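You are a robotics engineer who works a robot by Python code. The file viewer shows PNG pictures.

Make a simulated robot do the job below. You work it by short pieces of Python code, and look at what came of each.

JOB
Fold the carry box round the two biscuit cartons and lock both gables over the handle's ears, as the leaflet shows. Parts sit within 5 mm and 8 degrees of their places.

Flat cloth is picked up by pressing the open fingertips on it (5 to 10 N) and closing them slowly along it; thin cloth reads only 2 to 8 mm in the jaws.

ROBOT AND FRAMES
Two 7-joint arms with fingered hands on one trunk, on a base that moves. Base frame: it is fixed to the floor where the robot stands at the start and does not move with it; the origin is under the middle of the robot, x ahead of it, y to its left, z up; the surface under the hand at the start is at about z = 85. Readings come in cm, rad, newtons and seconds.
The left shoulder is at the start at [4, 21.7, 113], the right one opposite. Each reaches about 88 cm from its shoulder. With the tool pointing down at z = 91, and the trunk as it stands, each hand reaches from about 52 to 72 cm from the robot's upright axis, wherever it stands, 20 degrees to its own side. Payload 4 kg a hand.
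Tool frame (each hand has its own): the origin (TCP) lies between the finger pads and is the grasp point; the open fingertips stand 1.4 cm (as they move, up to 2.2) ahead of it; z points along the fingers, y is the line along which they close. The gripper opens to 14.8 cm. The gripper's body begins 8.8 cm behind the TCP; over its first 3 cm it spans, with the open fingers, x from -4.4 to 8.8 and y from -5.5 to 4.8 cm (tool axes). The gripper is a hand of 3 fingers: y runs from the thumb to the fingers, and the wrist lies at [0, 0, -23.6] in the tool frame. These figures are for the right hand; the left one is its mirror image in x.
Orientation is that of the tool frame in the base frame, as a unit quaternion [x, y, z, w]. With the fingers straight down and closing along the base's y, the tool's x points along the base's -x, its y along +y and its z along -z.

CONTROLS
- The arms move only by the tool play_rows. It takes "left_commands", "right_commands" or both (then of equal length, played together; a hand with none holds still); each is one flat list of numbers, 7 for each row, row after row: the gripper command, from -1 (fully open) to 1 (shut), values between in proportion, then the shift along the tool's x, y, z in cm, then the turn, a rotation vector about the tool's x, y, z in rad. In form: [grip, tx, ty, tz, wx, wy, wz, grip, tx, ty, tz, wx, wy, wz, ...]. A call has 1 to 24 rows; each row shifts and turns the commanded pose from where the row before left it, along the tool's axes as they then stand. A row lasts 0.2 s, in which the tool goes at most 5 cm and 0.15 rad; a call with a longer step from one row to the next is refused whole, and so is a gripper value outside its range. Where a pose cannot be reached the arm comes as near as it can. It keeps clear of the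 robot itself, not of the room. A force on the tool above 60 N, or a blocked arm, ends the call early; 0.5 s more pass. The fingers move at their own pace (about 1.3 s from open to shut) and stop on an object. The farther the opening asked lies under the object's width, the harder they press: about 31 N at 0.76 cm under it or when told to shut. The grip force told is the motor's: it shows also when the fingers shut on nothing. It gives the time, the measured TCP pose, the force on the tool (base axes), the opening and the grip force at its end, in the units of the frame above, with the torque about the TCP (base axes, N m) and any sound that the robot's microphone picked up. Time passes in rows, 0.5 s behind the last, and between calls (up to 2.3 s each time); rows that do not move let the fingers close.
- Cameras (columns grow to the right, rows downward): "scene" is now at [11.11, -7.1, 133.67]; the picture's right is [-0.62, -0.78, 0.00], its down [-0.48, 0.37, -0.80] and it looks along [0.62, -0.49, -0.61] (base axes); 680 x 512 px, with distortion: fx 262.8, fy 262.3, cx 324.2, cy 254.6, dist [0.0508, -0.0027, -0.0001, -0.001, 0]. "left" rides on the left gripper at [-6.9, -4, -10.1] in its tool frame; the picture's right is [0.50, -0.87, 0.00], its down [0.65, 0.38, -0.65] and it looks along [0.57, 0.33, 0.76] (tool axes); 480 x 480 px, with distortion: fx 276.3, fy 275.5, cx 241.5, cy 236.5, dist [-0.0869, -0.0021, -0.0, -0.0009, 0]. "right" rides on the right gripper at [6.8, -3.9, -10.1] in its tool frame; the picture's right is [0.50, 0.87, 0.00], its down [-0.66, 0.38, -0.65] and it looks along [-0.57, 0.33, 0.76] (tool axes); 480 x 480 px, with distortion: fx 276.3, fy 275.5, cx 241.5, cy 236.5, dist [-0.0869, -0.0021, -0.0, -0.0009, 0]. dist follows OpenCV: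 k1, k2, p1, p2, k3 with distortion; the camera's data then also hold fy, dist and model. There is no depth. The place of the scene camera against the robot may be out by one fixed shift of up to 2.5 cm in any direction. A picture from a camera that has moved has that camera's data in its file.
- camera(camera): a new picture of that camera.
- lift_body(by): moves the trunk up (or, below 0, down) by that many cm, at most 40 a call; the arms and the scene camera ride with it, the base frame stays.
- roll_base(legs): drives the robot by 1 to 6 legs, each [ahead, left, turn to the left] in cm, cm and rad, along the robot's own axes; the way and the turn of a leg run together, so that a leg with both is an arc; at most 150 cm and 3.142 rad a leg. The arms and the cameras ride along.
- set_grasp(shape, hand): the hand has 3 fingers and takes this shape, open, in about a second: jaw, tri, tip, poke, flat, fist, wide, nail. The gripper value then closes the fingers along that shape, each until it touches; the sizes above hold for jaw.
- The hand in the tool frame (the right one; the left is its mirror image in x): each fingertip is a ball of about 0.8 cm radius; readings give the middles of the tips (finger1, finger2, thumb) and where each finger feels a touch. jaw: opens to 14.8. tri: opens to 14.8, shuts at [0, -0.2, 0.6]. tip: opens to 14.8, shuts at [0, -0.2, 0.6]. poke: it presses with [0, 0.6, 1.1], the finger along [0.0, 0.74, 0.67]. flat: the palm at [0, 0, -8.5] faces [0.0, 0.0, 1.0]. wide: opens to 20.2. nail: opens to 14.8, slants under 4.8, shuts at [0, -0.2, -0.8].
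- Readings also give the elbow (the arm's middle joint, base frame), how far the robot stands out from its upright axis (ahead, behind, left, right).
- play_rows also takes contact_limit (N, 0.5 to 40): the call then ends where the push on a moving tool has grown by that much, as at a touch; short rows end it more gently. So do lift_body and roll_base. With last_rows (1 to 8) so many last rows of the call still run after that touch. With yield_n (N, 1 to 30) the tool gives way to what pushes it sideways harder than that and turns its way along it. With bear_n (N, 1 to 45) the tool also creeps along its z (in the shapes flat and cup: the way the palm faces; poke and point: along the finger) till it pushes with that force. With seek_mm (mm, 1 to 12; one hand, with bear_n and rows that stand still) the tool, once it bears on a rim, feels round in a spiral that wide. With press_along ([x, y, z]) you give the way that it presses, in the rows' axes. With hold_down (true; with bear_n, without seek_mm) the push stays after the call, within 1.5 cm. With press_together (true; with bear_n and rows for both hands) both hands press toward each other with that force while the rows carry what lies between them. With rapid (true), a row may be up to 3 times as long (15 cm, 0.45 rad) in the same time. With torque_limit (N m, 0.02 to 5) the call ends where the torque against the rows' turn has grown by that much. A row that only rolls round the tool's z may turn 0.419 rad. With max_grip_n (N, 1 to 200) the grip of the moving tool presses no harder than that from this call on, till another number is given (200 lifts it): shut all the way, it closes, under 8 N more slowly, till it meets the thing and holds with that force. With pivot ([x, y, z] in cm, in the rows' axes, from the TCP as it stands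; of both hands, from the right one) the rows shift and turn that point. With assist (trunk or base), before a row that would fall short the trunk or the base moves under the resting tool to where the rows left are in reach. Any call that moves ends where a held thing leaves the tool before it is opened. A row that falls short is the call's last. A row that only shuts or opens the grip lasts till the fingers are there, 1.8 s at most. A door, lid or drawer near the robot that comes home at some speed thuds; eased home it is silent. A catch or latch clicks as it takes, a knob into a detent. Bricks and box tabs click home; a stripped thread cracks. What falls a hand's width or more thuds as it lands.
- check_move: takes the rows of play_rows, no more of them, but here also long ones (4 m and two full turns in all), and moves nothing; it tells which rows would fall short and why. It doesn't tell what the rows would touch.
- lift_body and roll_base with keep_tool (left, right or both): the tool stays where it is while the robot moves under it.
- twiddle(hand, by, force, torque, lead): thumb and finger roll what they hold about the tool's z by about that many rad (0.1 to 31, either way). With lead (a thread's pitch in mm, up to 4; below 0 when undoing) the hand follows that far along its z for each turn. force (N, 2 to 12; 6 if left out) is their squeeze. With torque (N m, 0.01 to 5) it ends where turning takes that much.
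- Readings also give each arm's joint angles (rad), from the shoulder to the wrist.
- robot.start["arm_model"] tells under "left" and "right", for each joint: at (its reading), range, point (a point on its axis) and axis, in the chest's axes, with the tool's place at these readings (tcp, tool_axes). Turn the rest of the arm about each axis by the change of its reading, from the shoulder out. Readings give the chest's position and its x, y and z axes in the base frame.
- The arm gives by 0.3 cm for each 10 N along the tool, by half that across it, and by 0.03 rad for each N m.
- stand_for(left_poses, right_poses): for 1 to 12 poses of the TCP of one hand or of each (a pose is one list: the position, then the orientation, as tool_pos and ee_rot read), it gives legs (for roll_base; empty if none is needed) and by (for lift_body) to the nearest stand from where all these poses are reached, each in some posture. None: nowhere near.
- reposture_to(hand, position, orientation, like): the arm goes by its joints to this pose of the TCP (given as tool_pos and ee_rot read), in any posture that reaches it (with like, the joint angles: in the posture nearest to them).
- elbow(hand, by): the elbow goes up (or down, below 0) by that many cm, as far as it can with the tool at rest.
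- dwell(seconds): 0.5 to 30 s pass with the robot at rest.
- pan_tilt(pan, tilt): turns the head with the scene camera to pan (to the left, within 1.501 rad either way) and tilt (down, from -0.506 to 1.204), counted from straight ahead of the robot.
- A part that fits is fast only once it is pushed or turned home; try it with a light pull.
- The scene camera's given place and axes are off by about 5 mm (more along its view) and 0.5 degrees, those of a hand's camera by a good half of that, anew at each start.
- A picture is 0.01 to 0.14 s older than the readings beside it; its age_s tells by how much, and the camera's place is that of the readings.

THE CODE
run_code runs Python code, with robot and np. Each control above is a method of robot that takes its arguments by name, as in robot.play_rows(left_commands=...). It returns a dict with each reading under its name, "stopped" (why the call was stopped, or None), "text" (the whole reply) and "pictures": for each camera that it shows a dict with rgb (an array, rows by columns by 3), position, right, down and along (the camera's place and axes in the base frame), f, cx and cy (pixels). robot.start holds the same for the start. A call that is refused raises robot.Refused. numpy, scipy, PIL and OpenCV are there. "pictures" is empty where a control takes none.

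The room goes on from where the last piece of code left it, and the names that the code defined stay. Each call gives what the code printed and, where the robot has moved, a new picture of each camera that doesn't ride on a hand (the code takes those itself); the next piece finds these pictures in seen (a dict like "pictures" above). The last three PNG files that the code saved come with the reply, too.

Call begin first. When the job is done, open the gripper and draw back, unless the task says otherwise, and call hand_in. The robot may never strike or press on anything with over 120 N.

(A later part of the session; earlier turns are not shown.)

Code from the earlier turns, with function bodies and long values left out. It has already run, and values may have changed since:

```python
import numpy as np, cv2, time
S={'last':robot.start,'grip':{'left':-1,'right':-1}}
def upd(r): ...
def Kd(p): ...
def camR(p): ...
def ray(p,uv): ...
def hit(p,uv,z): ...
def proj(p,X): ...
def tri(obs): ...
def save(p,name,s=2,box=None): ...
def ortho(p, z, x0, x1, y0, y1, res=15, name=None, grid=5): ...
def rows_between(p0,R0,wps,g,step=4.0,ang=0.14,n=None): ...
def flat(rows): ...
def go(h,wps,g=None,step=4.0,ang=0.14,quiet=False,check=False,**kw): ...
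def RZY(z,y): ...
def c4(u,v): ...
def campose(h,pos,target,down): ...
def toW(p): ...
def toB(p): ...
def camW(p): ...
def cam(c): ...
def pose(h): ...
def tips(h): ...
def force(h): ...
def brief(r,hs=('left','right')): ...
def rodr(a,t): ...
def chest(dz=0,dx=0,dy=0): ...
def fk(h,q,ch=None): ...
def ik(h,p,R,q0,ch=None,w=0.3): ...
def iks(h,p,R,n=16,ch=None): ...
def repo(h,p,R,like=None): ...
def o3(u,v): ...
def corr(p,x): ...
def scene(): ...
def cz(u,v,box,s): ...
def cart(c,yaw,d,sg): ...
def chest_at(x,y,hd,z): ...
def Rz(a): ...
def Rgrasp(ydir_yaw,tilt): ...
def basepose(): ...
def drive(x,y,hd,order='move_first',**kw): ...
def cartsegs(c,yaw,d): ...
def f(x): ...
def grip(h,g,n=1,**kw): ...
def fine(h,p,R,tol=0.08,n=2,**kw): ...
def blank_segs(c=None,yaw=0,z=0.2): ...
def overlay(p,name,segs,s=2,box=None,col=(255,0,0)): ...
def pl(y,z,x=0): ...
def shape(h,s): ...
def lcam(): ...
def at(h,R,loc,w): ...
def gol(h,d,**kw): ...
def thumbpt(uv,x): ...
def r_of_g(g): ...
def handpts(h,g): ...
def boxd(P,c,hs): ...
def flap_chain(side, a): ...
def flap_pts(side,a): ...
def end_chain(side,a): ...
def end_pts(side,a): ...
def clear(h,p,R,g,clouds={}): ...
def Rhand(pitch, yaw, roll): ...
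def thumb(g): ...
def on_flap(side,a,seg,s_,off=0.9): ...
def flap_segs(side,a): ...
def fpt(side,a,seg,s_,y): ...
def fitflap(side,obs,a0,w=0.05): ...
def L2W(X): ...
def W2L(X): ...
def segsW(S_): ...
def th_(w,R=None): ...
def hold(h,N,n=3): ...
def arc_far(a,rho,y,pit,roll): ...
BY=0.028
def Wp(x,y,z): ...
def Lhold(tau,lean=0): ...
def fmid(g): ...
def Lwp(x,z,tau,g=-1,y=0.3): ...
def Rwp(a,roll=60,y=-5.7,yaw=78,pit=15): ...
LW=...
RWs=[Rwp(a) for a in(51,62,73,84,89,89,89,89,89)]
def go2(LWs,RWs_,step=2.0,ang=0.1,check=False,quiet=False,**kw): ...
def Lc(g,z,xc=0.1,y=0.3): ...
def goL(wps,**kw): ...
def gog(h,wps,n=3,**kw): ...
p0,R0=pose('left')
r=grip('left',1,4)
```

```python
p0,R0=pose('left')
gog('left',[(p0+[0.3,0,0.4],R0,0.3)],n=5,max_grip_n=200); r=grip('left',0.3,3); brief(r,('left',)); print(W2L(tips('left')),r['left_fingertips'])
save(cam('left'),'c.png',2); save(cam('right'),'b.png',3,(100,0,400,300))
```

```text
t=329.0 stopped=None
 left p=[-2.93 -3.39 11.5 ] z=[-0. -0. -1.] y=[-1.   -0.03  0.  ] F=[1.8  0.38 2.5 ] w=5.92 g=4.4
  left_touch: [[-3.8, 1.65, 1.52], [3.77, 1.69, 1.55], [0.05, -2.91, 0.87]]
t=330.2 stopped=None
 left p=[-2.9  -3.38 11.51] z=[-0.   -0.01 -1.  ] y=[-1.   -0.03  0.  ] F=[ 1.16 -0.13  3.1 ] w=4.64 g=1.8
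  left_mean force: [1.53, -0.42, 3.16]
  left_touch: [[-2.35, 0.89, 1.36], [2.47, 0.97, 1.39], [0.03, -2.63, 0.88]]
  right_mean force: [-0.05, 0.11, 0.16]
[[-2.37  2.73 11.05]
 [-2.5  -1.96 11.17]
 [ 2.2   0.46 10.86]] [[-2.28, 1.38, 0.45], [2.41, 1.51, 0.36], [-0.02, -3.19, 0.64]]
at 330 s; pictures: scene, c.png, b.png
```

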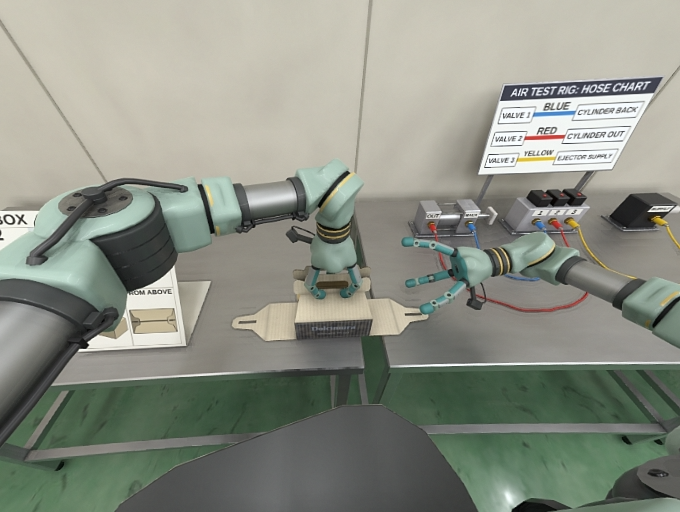

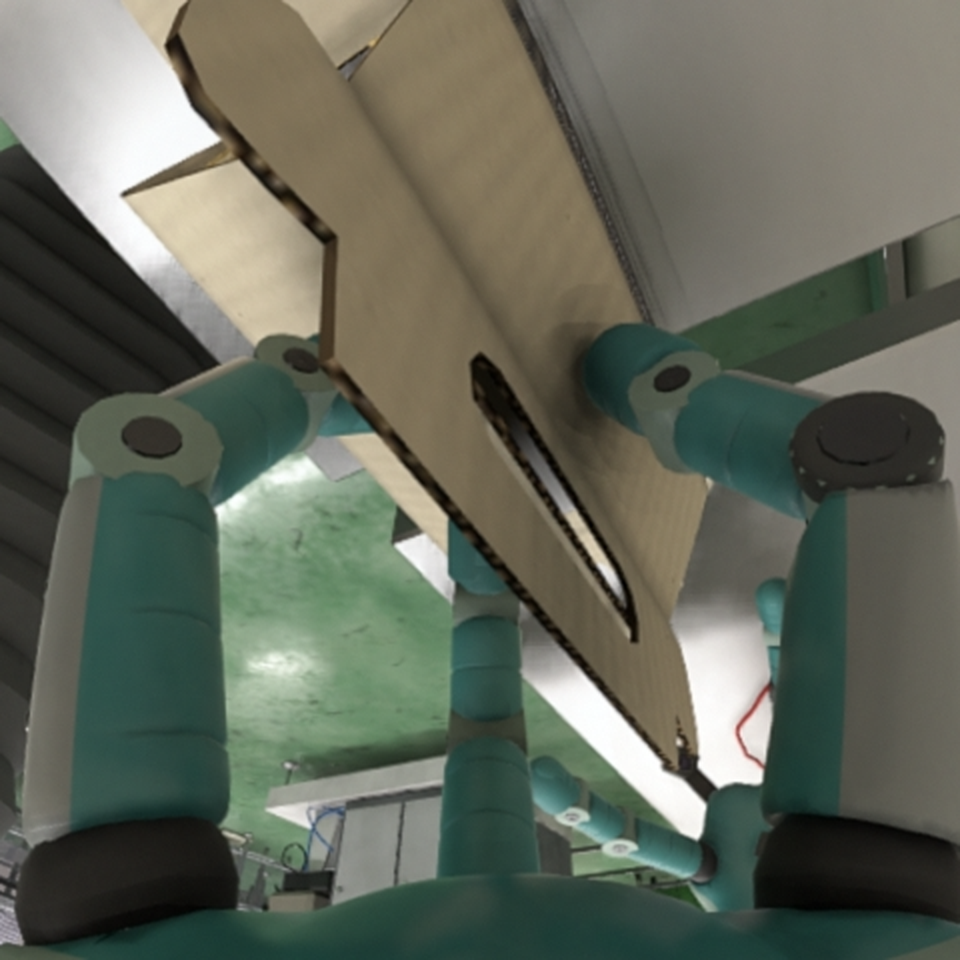

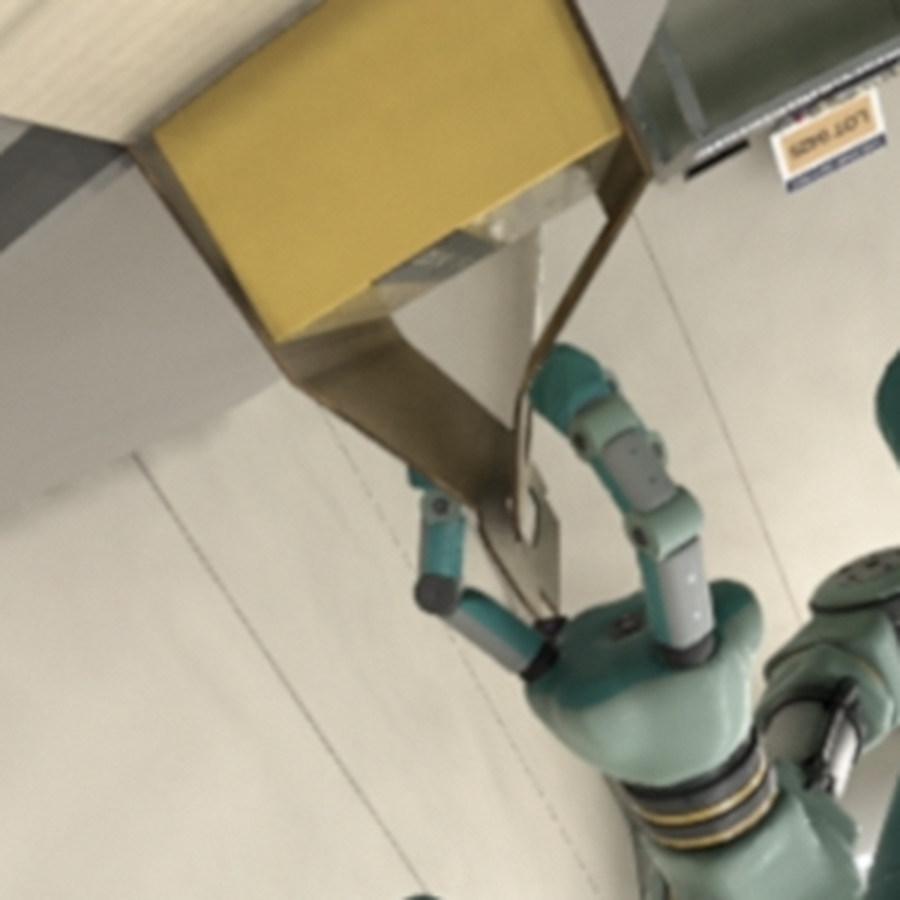

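```python
pr=cam('right'); save(pr,'b.png',5,(120,0,340,240))
def on_y(p,uv,yl):
    o=W2L(p['position']); v=Rz(-BY).apply(ray(p,[uv])[0]); return o+v*(yl-o[1])/v[1]
for nm,uv,yl in(('far base',(130,148),-8.42),('far roofcr',(293,383),-8.42),('far hcr',(478,512),-7.2),('near roofcr',(647,175),-8.42),('near hcr',(528,385),-7.2),('near ear top',(520,537),-7.7),('far top',(545,618),-5.4),('cart far top',(278,342),-8.0),('cart near top',(620,131),-8.0),('cart far bot',(154,133),-8.0)):
    print(nm,on_y(pr,cz(*uv,(100,0),3),yl))
ortho(scene(),0.2,-20,10,-32,22,20,'o.png',grid=2)
```

```text
far base [ 3.52 -8.42  0.39]
far roofcr [ 2.97 -8.42  6.94]
far hcr [ 0.61 -7.2  12.24]
near roofcr [-6.52 -8.42  6.97]
near hcr [-2.09 -7.2   9.88]
near ear top [-0.19 -7.7  13.27]
far top [ 0.67 -5.4  16.48]
cart far top [ 2.91 -8.    5.89]
cart near top [-6.42 -8.    5.85]
cart far bot [ 2.95 -8.    0.31]
at 330 s; pictures: b.png, o.png
```

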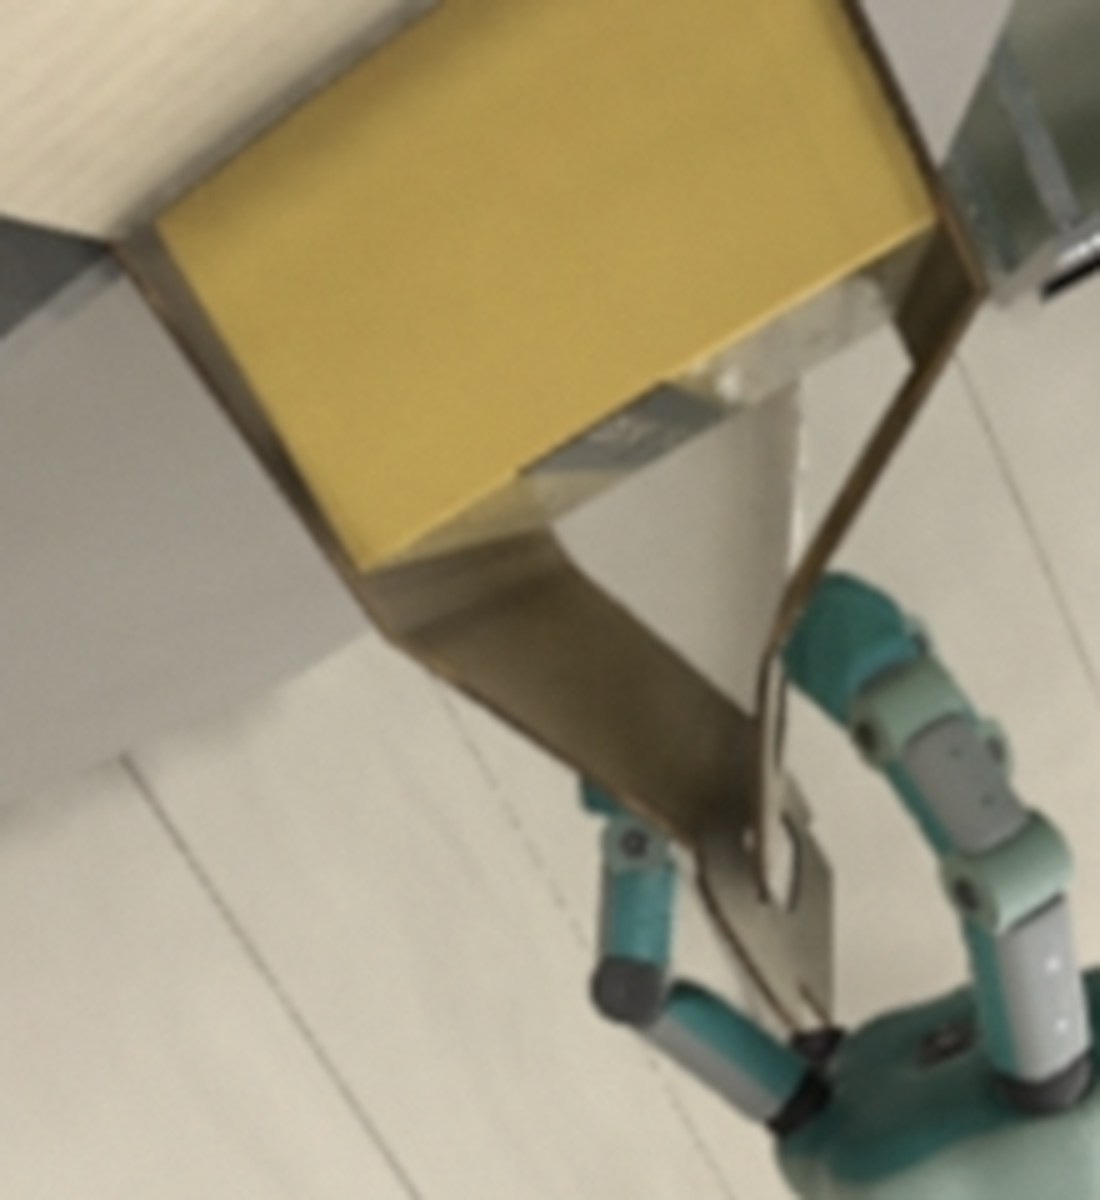

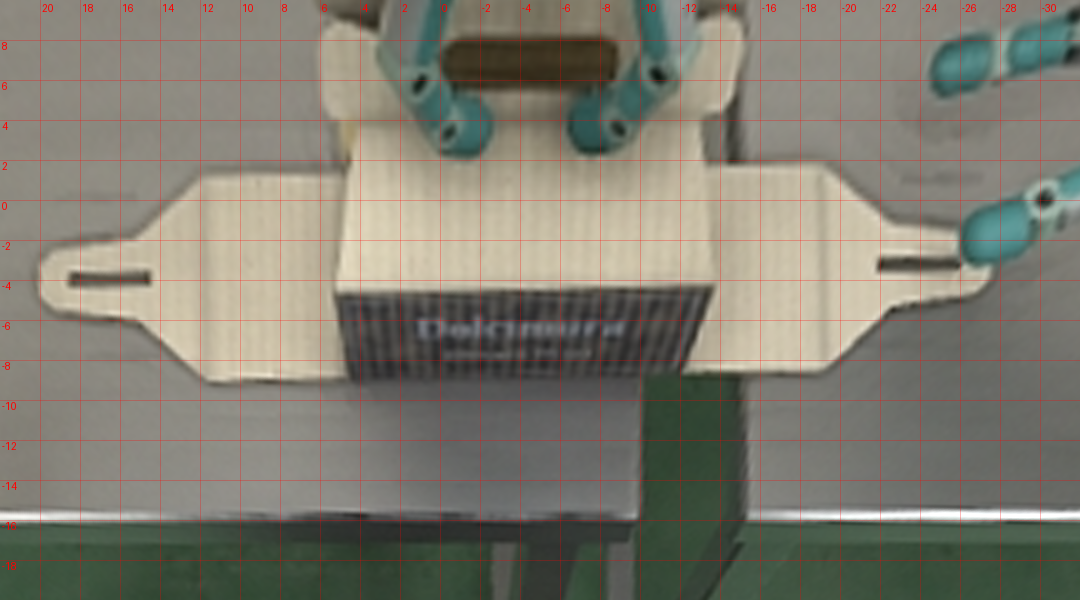

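```python
BC=np.array([-3.55,-3.75]); BY=0.019
r=grip('left',1,1); brief(r,('left',)); print(W2L(tips('left')),r['left_fingertips'])
r=grip('left',1,4); brief(r,('left',)); print(W2L(tips('left')),r['left_fingertips'])
save(cam('left'),'c.png',2); save(cam('right'),'b.png',5,(120,0,340,240))
```

```text
t=330.6 stopped=None
 left p=[-2.92 -3.36 11.49] z=[-0.   -0.01 -1.  ] y=[-1.   -0.03  0.  ] F=[2.05 1.05 3.3 ] w=4.73 g=5.3
  left_mean force: [1.27, -0.73, 3.13]
  left_touch: [[-2.4, 0.86, 1.31], [2.37, 1.06, 1.37], [0.0, -2.63, 0.79]]
  right_mean force: [0.05, 0.17, -0.13]
[[-0.76  2.64 11.03]
 [-0.82 -1.95 11.09]
 [ 3.73  0.33 10.86]] [[-2.28, 1.38, 0.45], [2.31, 1.48, 0.42], [0.06, -3.09, 0.62]]
t=331.5 stopped=None
 left p=[-2.92 -3.36 11.48] z=[-0.01 -0.01 -1.  ] y=[-1.   -0.03  0.01] F=[2.38 0.09 2.6 ] w=4.61 g=5.3
  left_mean force: [1.58, -0.72, 2.44]
  left_touch: [[-2.27, 0.89, 1.29], [2.28, 0.89, 1.29], [0.03, -2.52, 0.74]]
  right_mean force: [0.27, -0.19, -0.14]
[[-0.83  2.53 11.07]
 [-0.7  -1.9  11.04]
 [ 3.73  0.34 10.84]] [[-2.17, 1.45, 0.41], [2.26, 1.36, 0.46], [0.06, -3.09, 0.62]]
at 332 s; pictures: scene, c.png, b.png
```

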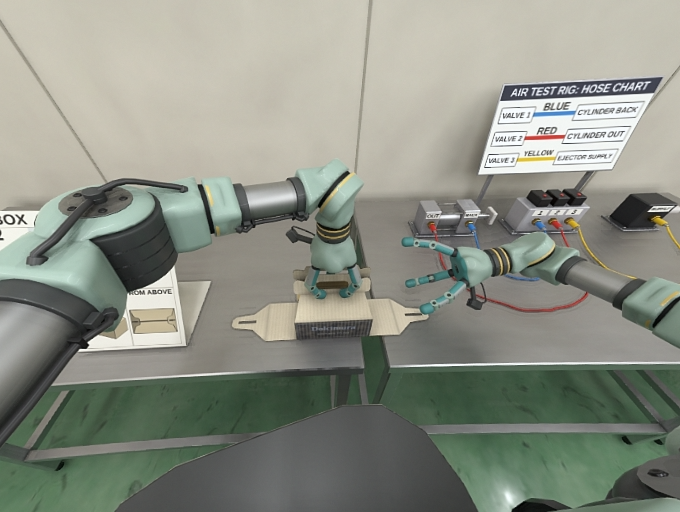

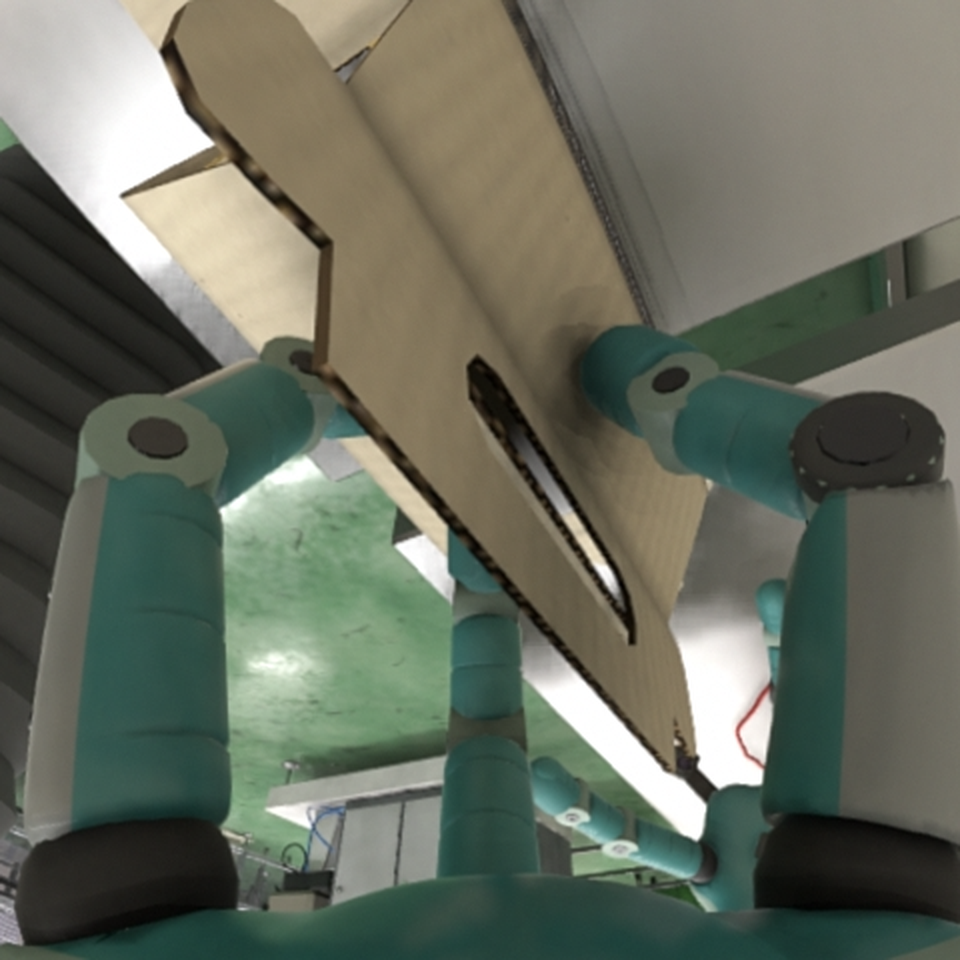

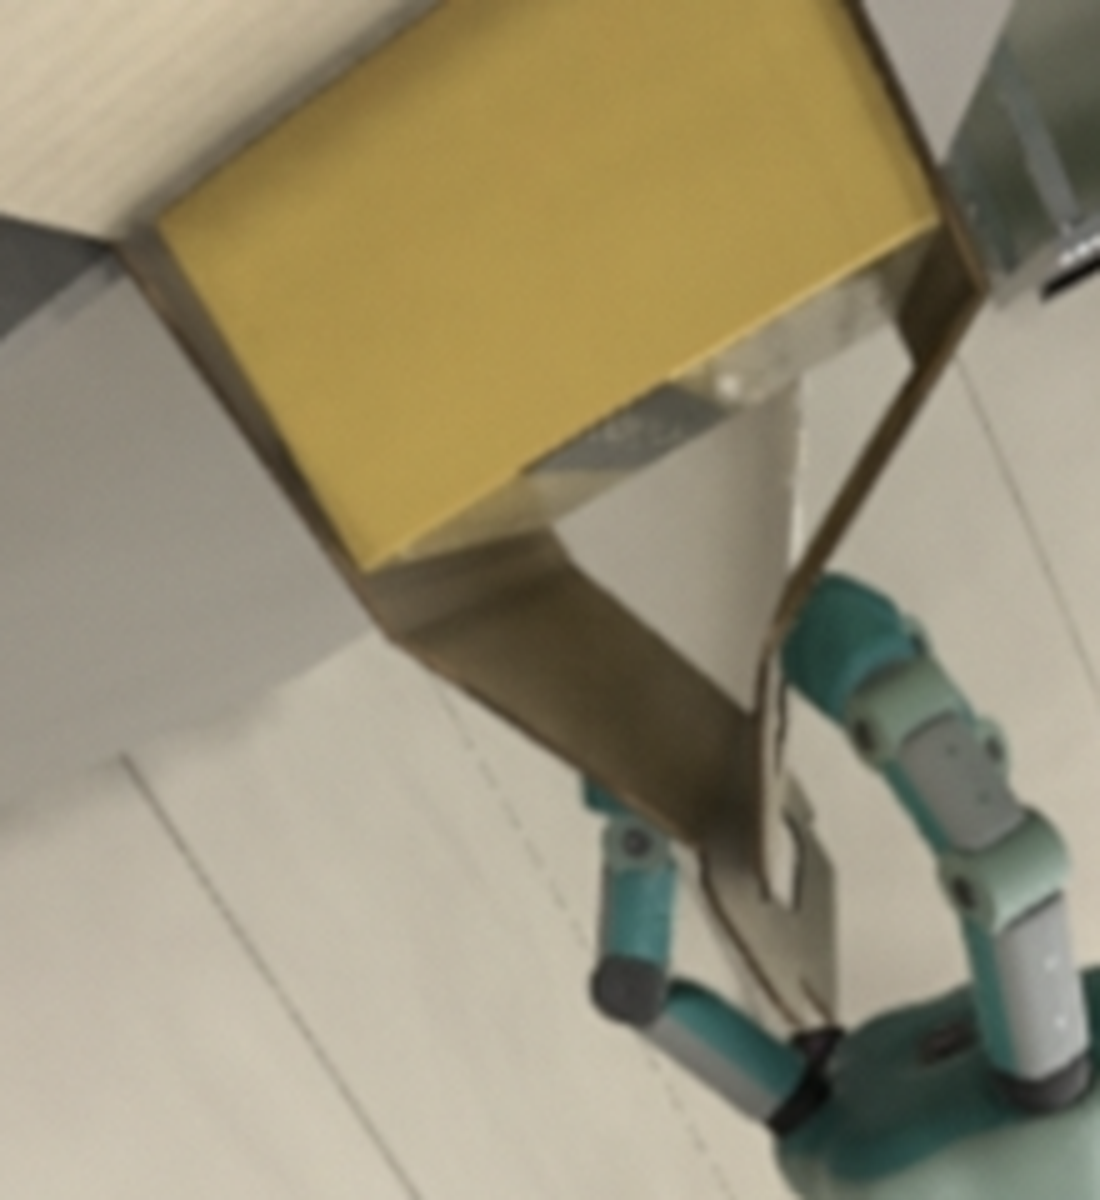

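```python
RPu=Rz(BY)*Rhand(15,90,60)
def Rp(x,y,z,R=None): R=R or RPu; return (at('right',R,thumb(-1),Wp(x,y,z)),R,-1)
def cloudL():
    p,R=pose('left'); H_,_=handpts('left',0.38); return p+R.apply(H_[:,:3])
cl={'far':L2W(flap_pts(1,[93,114,90])),'near':L2W(flap_pts(-1,[93,147,119])),'LH':cloudL()}
for w in(Rp(6,-12,10.6),Rp(5.5,-2.6,10.6),Rp(4.2,-2.6,10.6),Rp(1.3,-2.6,10.6)): print(clear('right',w[0],w[1],-1,cl))
path=[(pose('right')[0]+[6,-2,3],Rhand(15,90,10)),Rp(6,-14,10.6),Rp(5.5,-2.6,10.6),Rp(1.3,-2.6,10.6)]
go('right',path,check=True,step=5,ang=0.15)
```

```text
| far th2 1.2
 | far th2 0.1
 | far th1 -1.0 | near th0 -0.2 | LH th2 1.3
every row is in reach
right fingertips at the last pose, as now bent (base frame): [[48.2, -54.8, 107.4], [53.5, -60.6, 95.6], [40.4, -54.9, 95.5]]
at 332 s; pictures: scene
```

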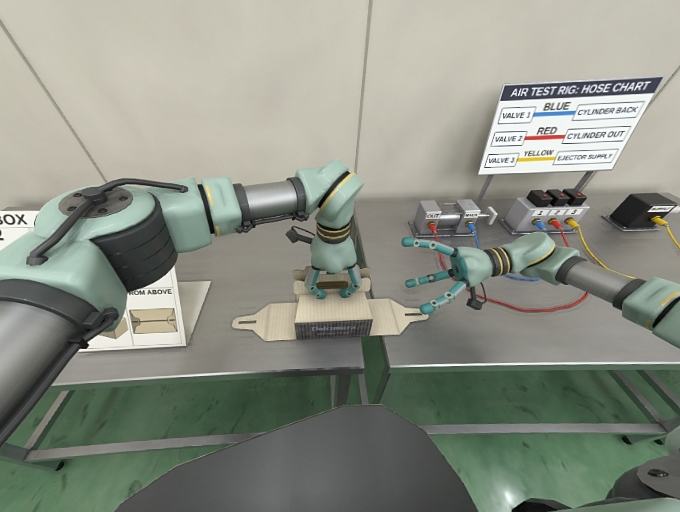

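```python
go('right',path[:2],step=3,ang=0.12,quiet=True)
go('right',[Rp(5.6,-2.6,10.6)],step=1.5,contact_limit=3); print(W2L(tips('right'))[2])
r=go('right',[Rp(3.2,-2.6,10.6)],step=0.3,contact_limit=12); brief(r,('left',)); print(W2L(tips('right'))[2],W2L(tips('left')),r['left_fingertips'])
save(cam('left'),'c.png',2); save(cam('right'),'b.png',2)
```

```text
t=340.0 stopped=None
 right p=[ 9.37 -5.66 14.81] z=[-0.02  0.96 -0.26] y=[0.86 0.15 0.48] F=[-0.64 -0.51 -0.6 ] w=14.72 g=0.1
  left_touch: [[-2.18, 0.74, 1.31], [2.32, 0.92, 1.28], [-0.05, -2.36, 0.86]]
[ 5.78 -2.61 10.69]
t=342.4 stopped=None
 right p=[ 6.75 -5.67 14.75] z=[-0.02  0.97 -0.25] y=[0.86 0.14 0.49] F=[3.01 0.38 1.2 ] w=14.64 g=0.1
  left_touch: [[-1.83, 0.8, 1.17], [2.03, 0.87, 1.3], [0.02, -1.99, 0.78]]
  right_touch: [None, None, [0.19, -8.63, 0.82]]
t=342.4 stopped=None
 left p=[-2.89 -3.37 11.44] z=[-0.01 -0.01 -1.  ] y=[-1.   -0.03  0.01] F=[-1.68 -0.66  1.3 ] w=3.91 g=5.2
  left_touch: [[-1.83, 0.8, 1.17], [2.03, 0.87, 1.3], [0.02, -1.99, 0.78]]
  right_touch: [None, None, [0.19, -8.63, 0.82]]
[ 3.32 -2.54 10.77] [[-0.66  2.2  11.08]
 [-0.7  -1.6  11.06]
 [ 3.25  0.35 10.9 ]] [[-1.85, 1.31, 0.36], [1.95, 1.38, 0.4], [0.03, -2.59, 0.52]]
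at 343 s; pictures: scene, c.png, b.png
```

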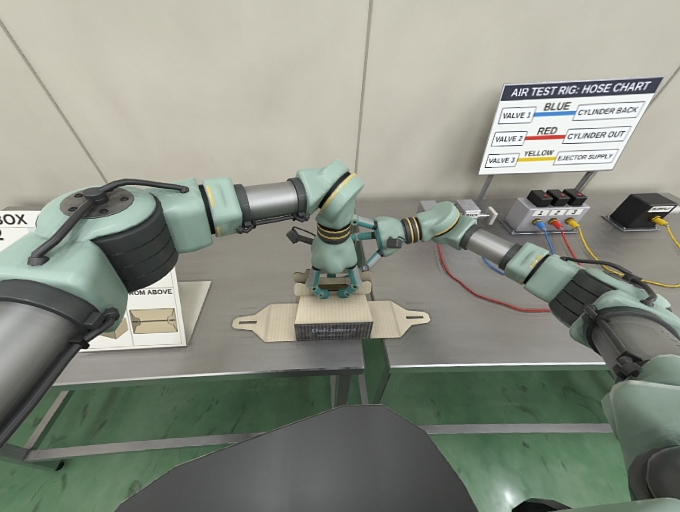

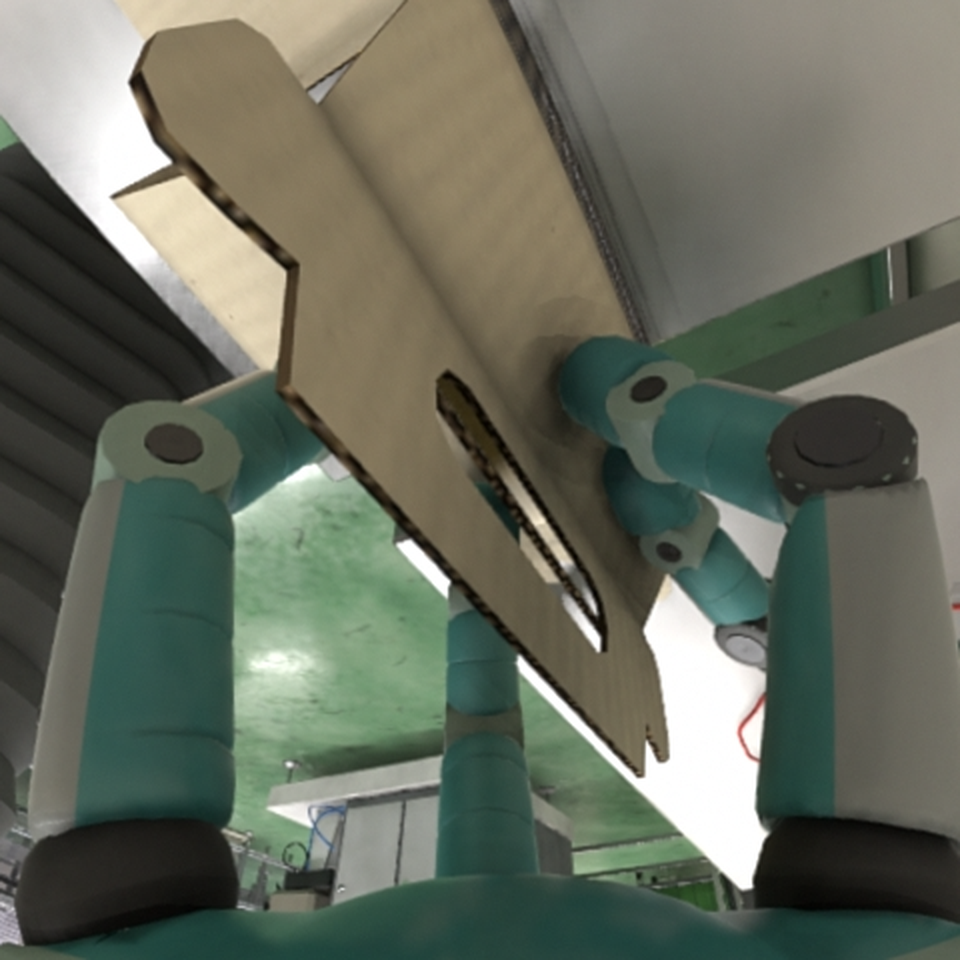

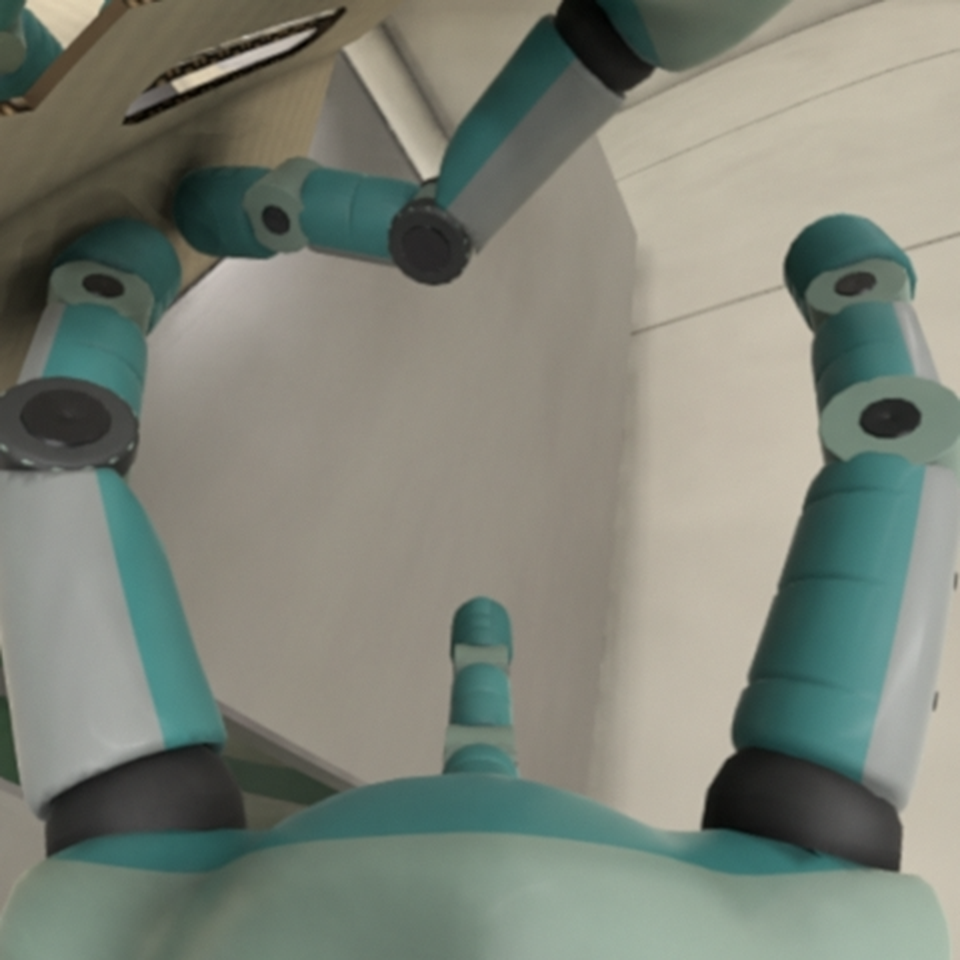

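```python
sa=scene(); ortho(sa,0.2,-20,10,-32,22,20,'o.png',grid=2); save(sa,'a.png',9,(270,240,410,360))
```

```text
at 343 s; pictures: o.png, a.png
```

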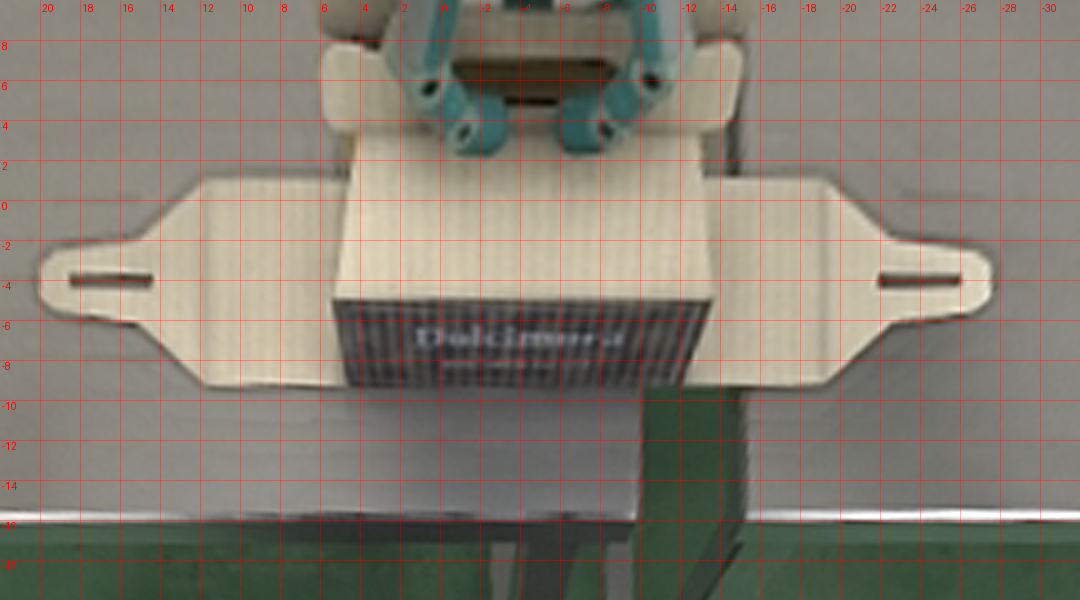

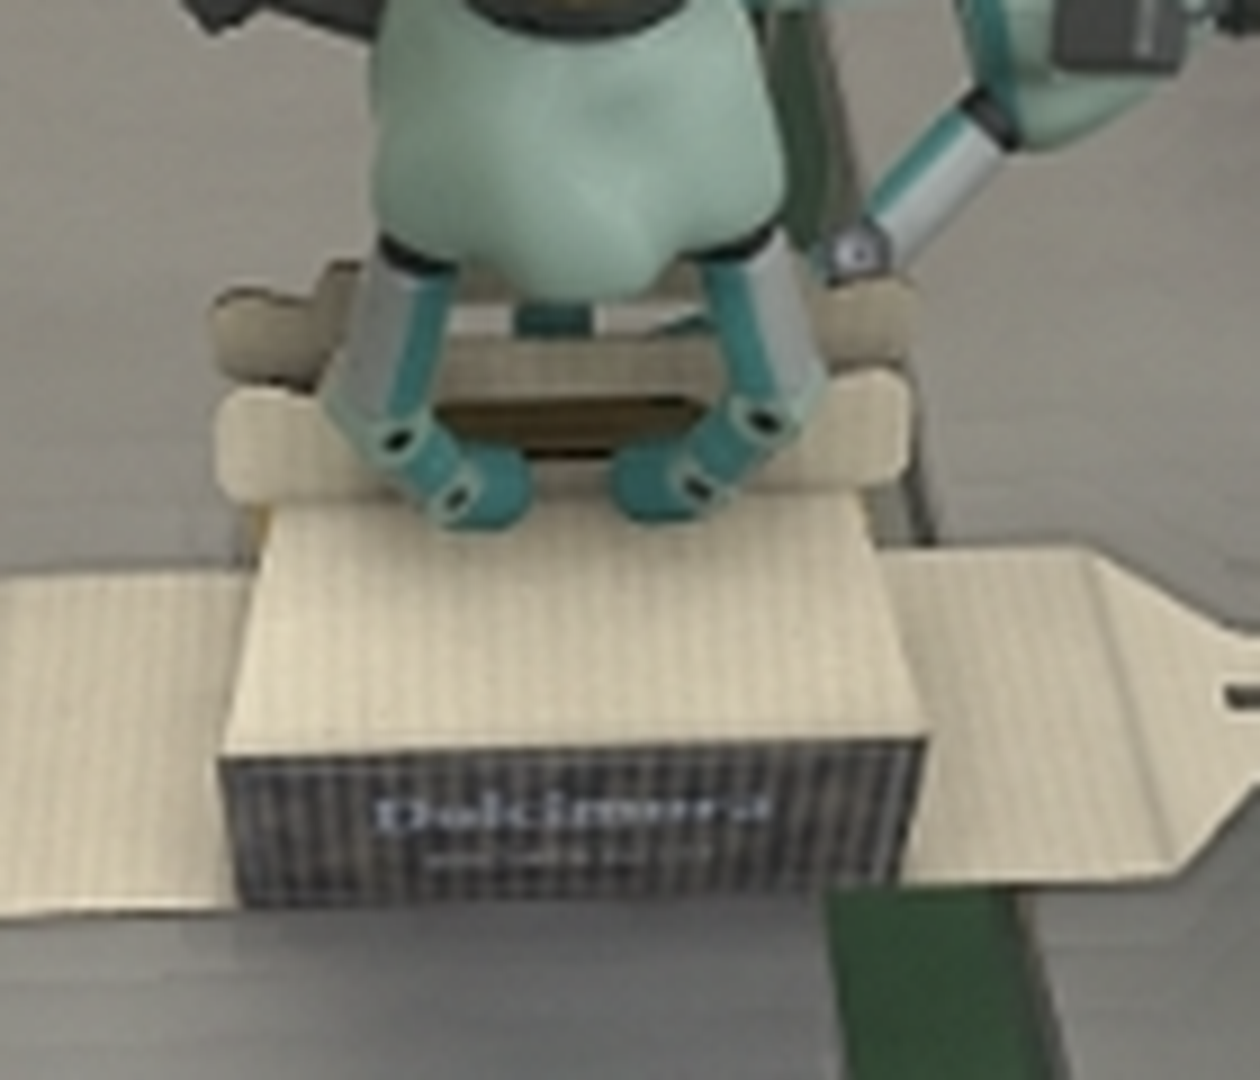

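```python
BC=np.array([-4.0,-3.75]); BY=0.0
pl0,Rl0=pose('left'); pr0,Rr0=pose('right')
r=go2([(pl0+[-0.3,0,-0.25],Rl0,1),(pl0+[-0.6,0,-0.4],Rl0,1)],[(pr0+[-0.45,0,-0.7],Rr0,-1),(pr0+[-1.0,0,-1.0],Rr0,-1)],step=0.15,contact_limit=14)
print(W2L(tips('right'))[2],W2L(tips('left')),r['left_fingertips'])
sa=scene(); ortho(sa,0.2,-20,10,-32,22,20,'o.png',grid=2); save(sa,'a.png',9,(270,240,410,360)); save(cam('left'),'c.png',2)
```

```text
t=345.4 stopped=None
 left p=[-3.44 -3.28 11.03] z=[-0.01 -0.01 -1.  ] y=[-1.   -0.03  0.01] F=[-2.88 -0.43  2.2 ] w=3.19 g=4.6
 right p=[ 5.8  -5.64 14.17] z=[-0.02  0.97 -0.25] y=[0.87 0.14 0.48] F=[5.92 0.28 9.1 ] w=14.63 g=0.1
  left_touch: [[-1.48, 0.5, 0.66], [1.68, 0.71, 0.66], [-0.07, -1.53, 0.75]]
  right_touch: [None, None, [-0.37, -8.69, 1.12]]
[ 2.83 -2.41 10.26] [[-0.6   2.07 10.64]
 [-0.6  -1.3  10.66]
 [ 2.58  0.57 10.66]] [[-1.64, 1.12, 0.39], [1.73, 1.21, 0.39], [-0.05, -2.02, 0.36]]
at 346 s; pictures: scene, o.png, a.png, c.png
```

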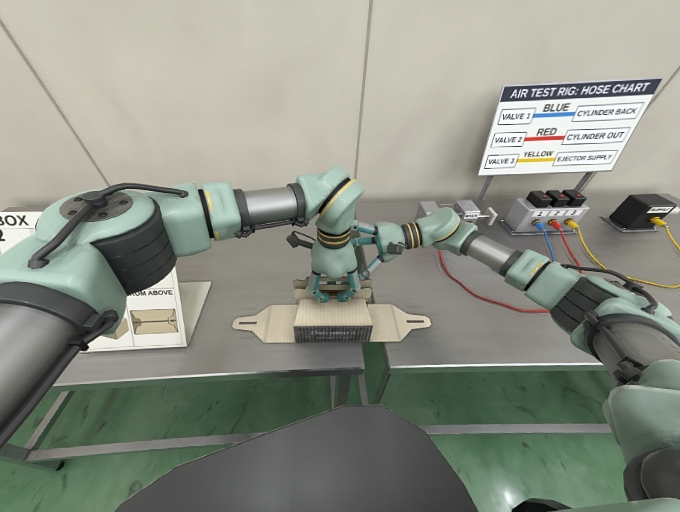

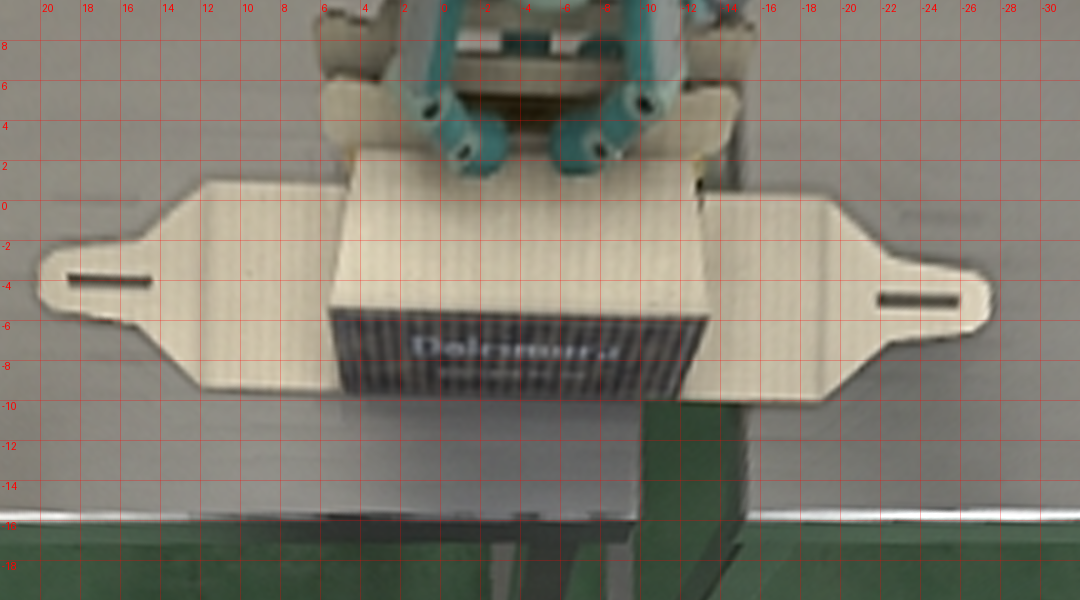

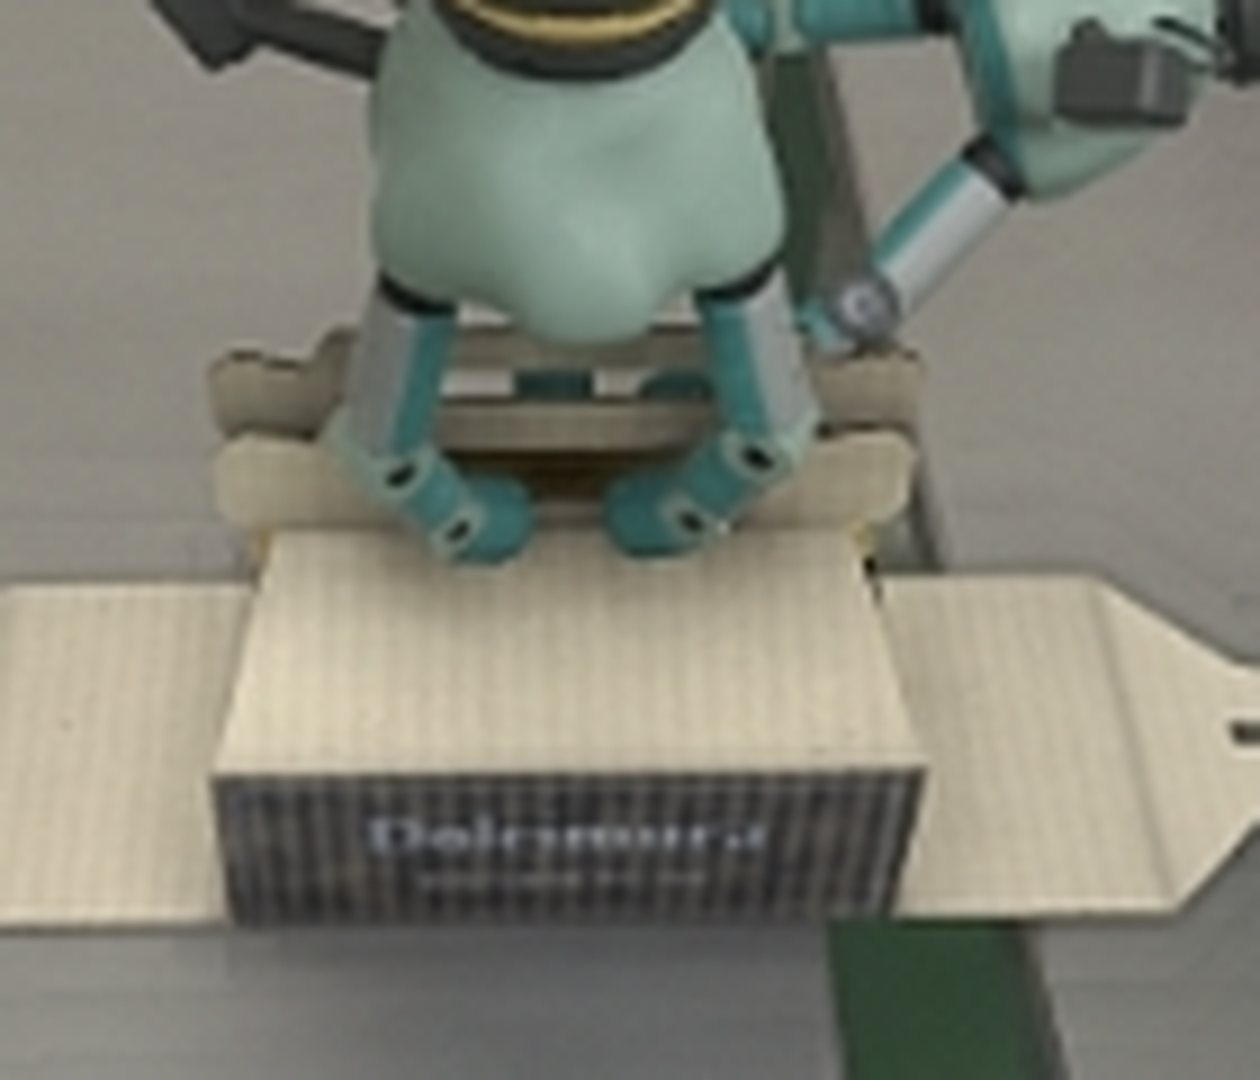

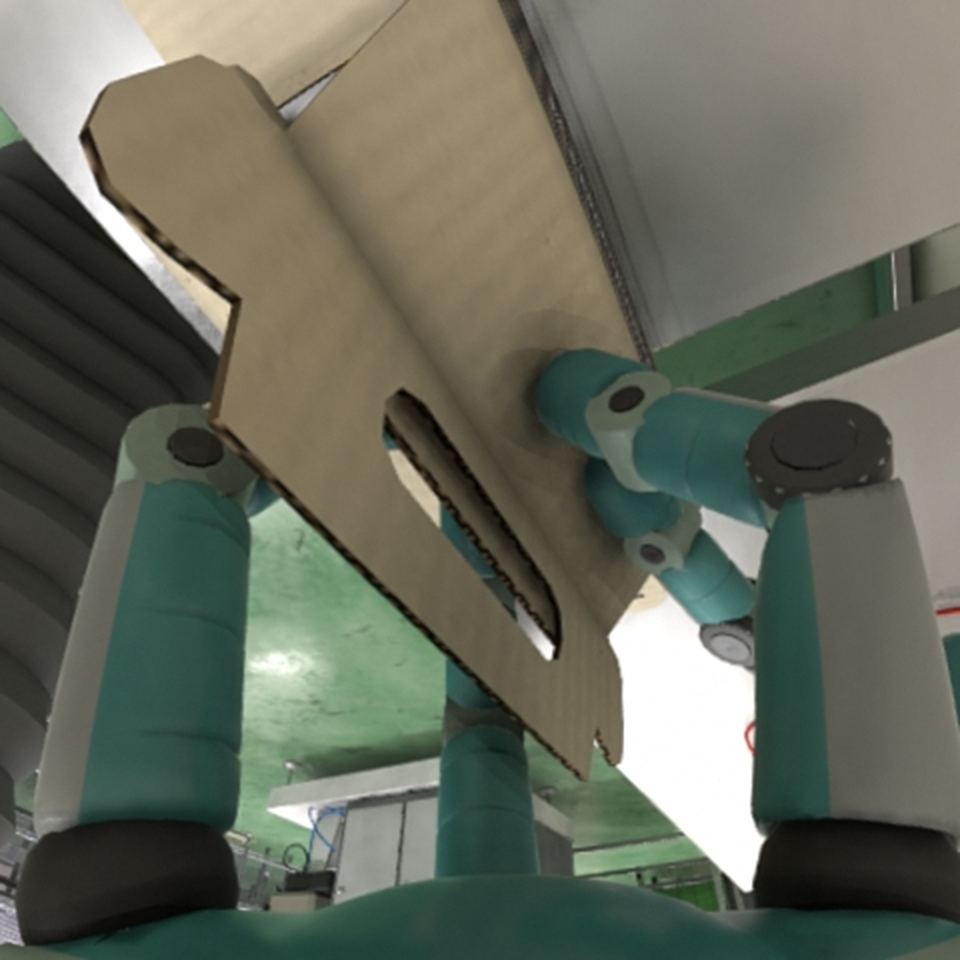

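```python
pl0,Rl0=pose('left'); pr0,Rr0=pose('right')
r=go2([(pl0+[-0.45,0,0],Rl0,1)],[(pr0+[-0.9,0,-0.6],Rr0,-1)],step=0.12,contact_limit=12)
print(W2L(tips('right'))[2],W2L(tips('left')),r['left_fingertips'])
sa=scene(); ortho(sa,0.2,-20,10,-32,22,20,'o.png',grid=2); save(sa,'a.png',9,(270,240,410,360)); save(cam('left'),'c.png',2)
```

```text
t=348.2 stopped=None
 left p=[-3.98 -3.53 10.91] z=[-0.01 -0.   -1.  ] y=[-1.   -0.03  0.01] F=[-6.35  1.39 -0.6 ] w=2.19 g=4.5
 right p=[ 5.12 -5.68 13.75] z=[-0.02  0.97 -0.25] y=[0.87 0.14 0.48] F=[ 9.03 -1.49 13.5 ] w=14.76 g=0.0
  left_touch: [[-0.63, 0.48, 0.67], [0.81, 0.59, 0.32], [-0.33, -1.1, 1.03]]
  right_touch: [None, None, [-0.46, -8.58, 1.34]]
[ 2.25 -2.36  9.85] [[-0.9   0.83 10.71]
 [-0.96 -0.52 10.74]
 [ 1.16  0.27 10.74]] [[-0.64, 0.9, 0.2], [0.71, 1.0, 0.18], [-0.02, -1.15, 0.16]]
at 348 s; pictures: scene, o.png, a.png, c.png
```

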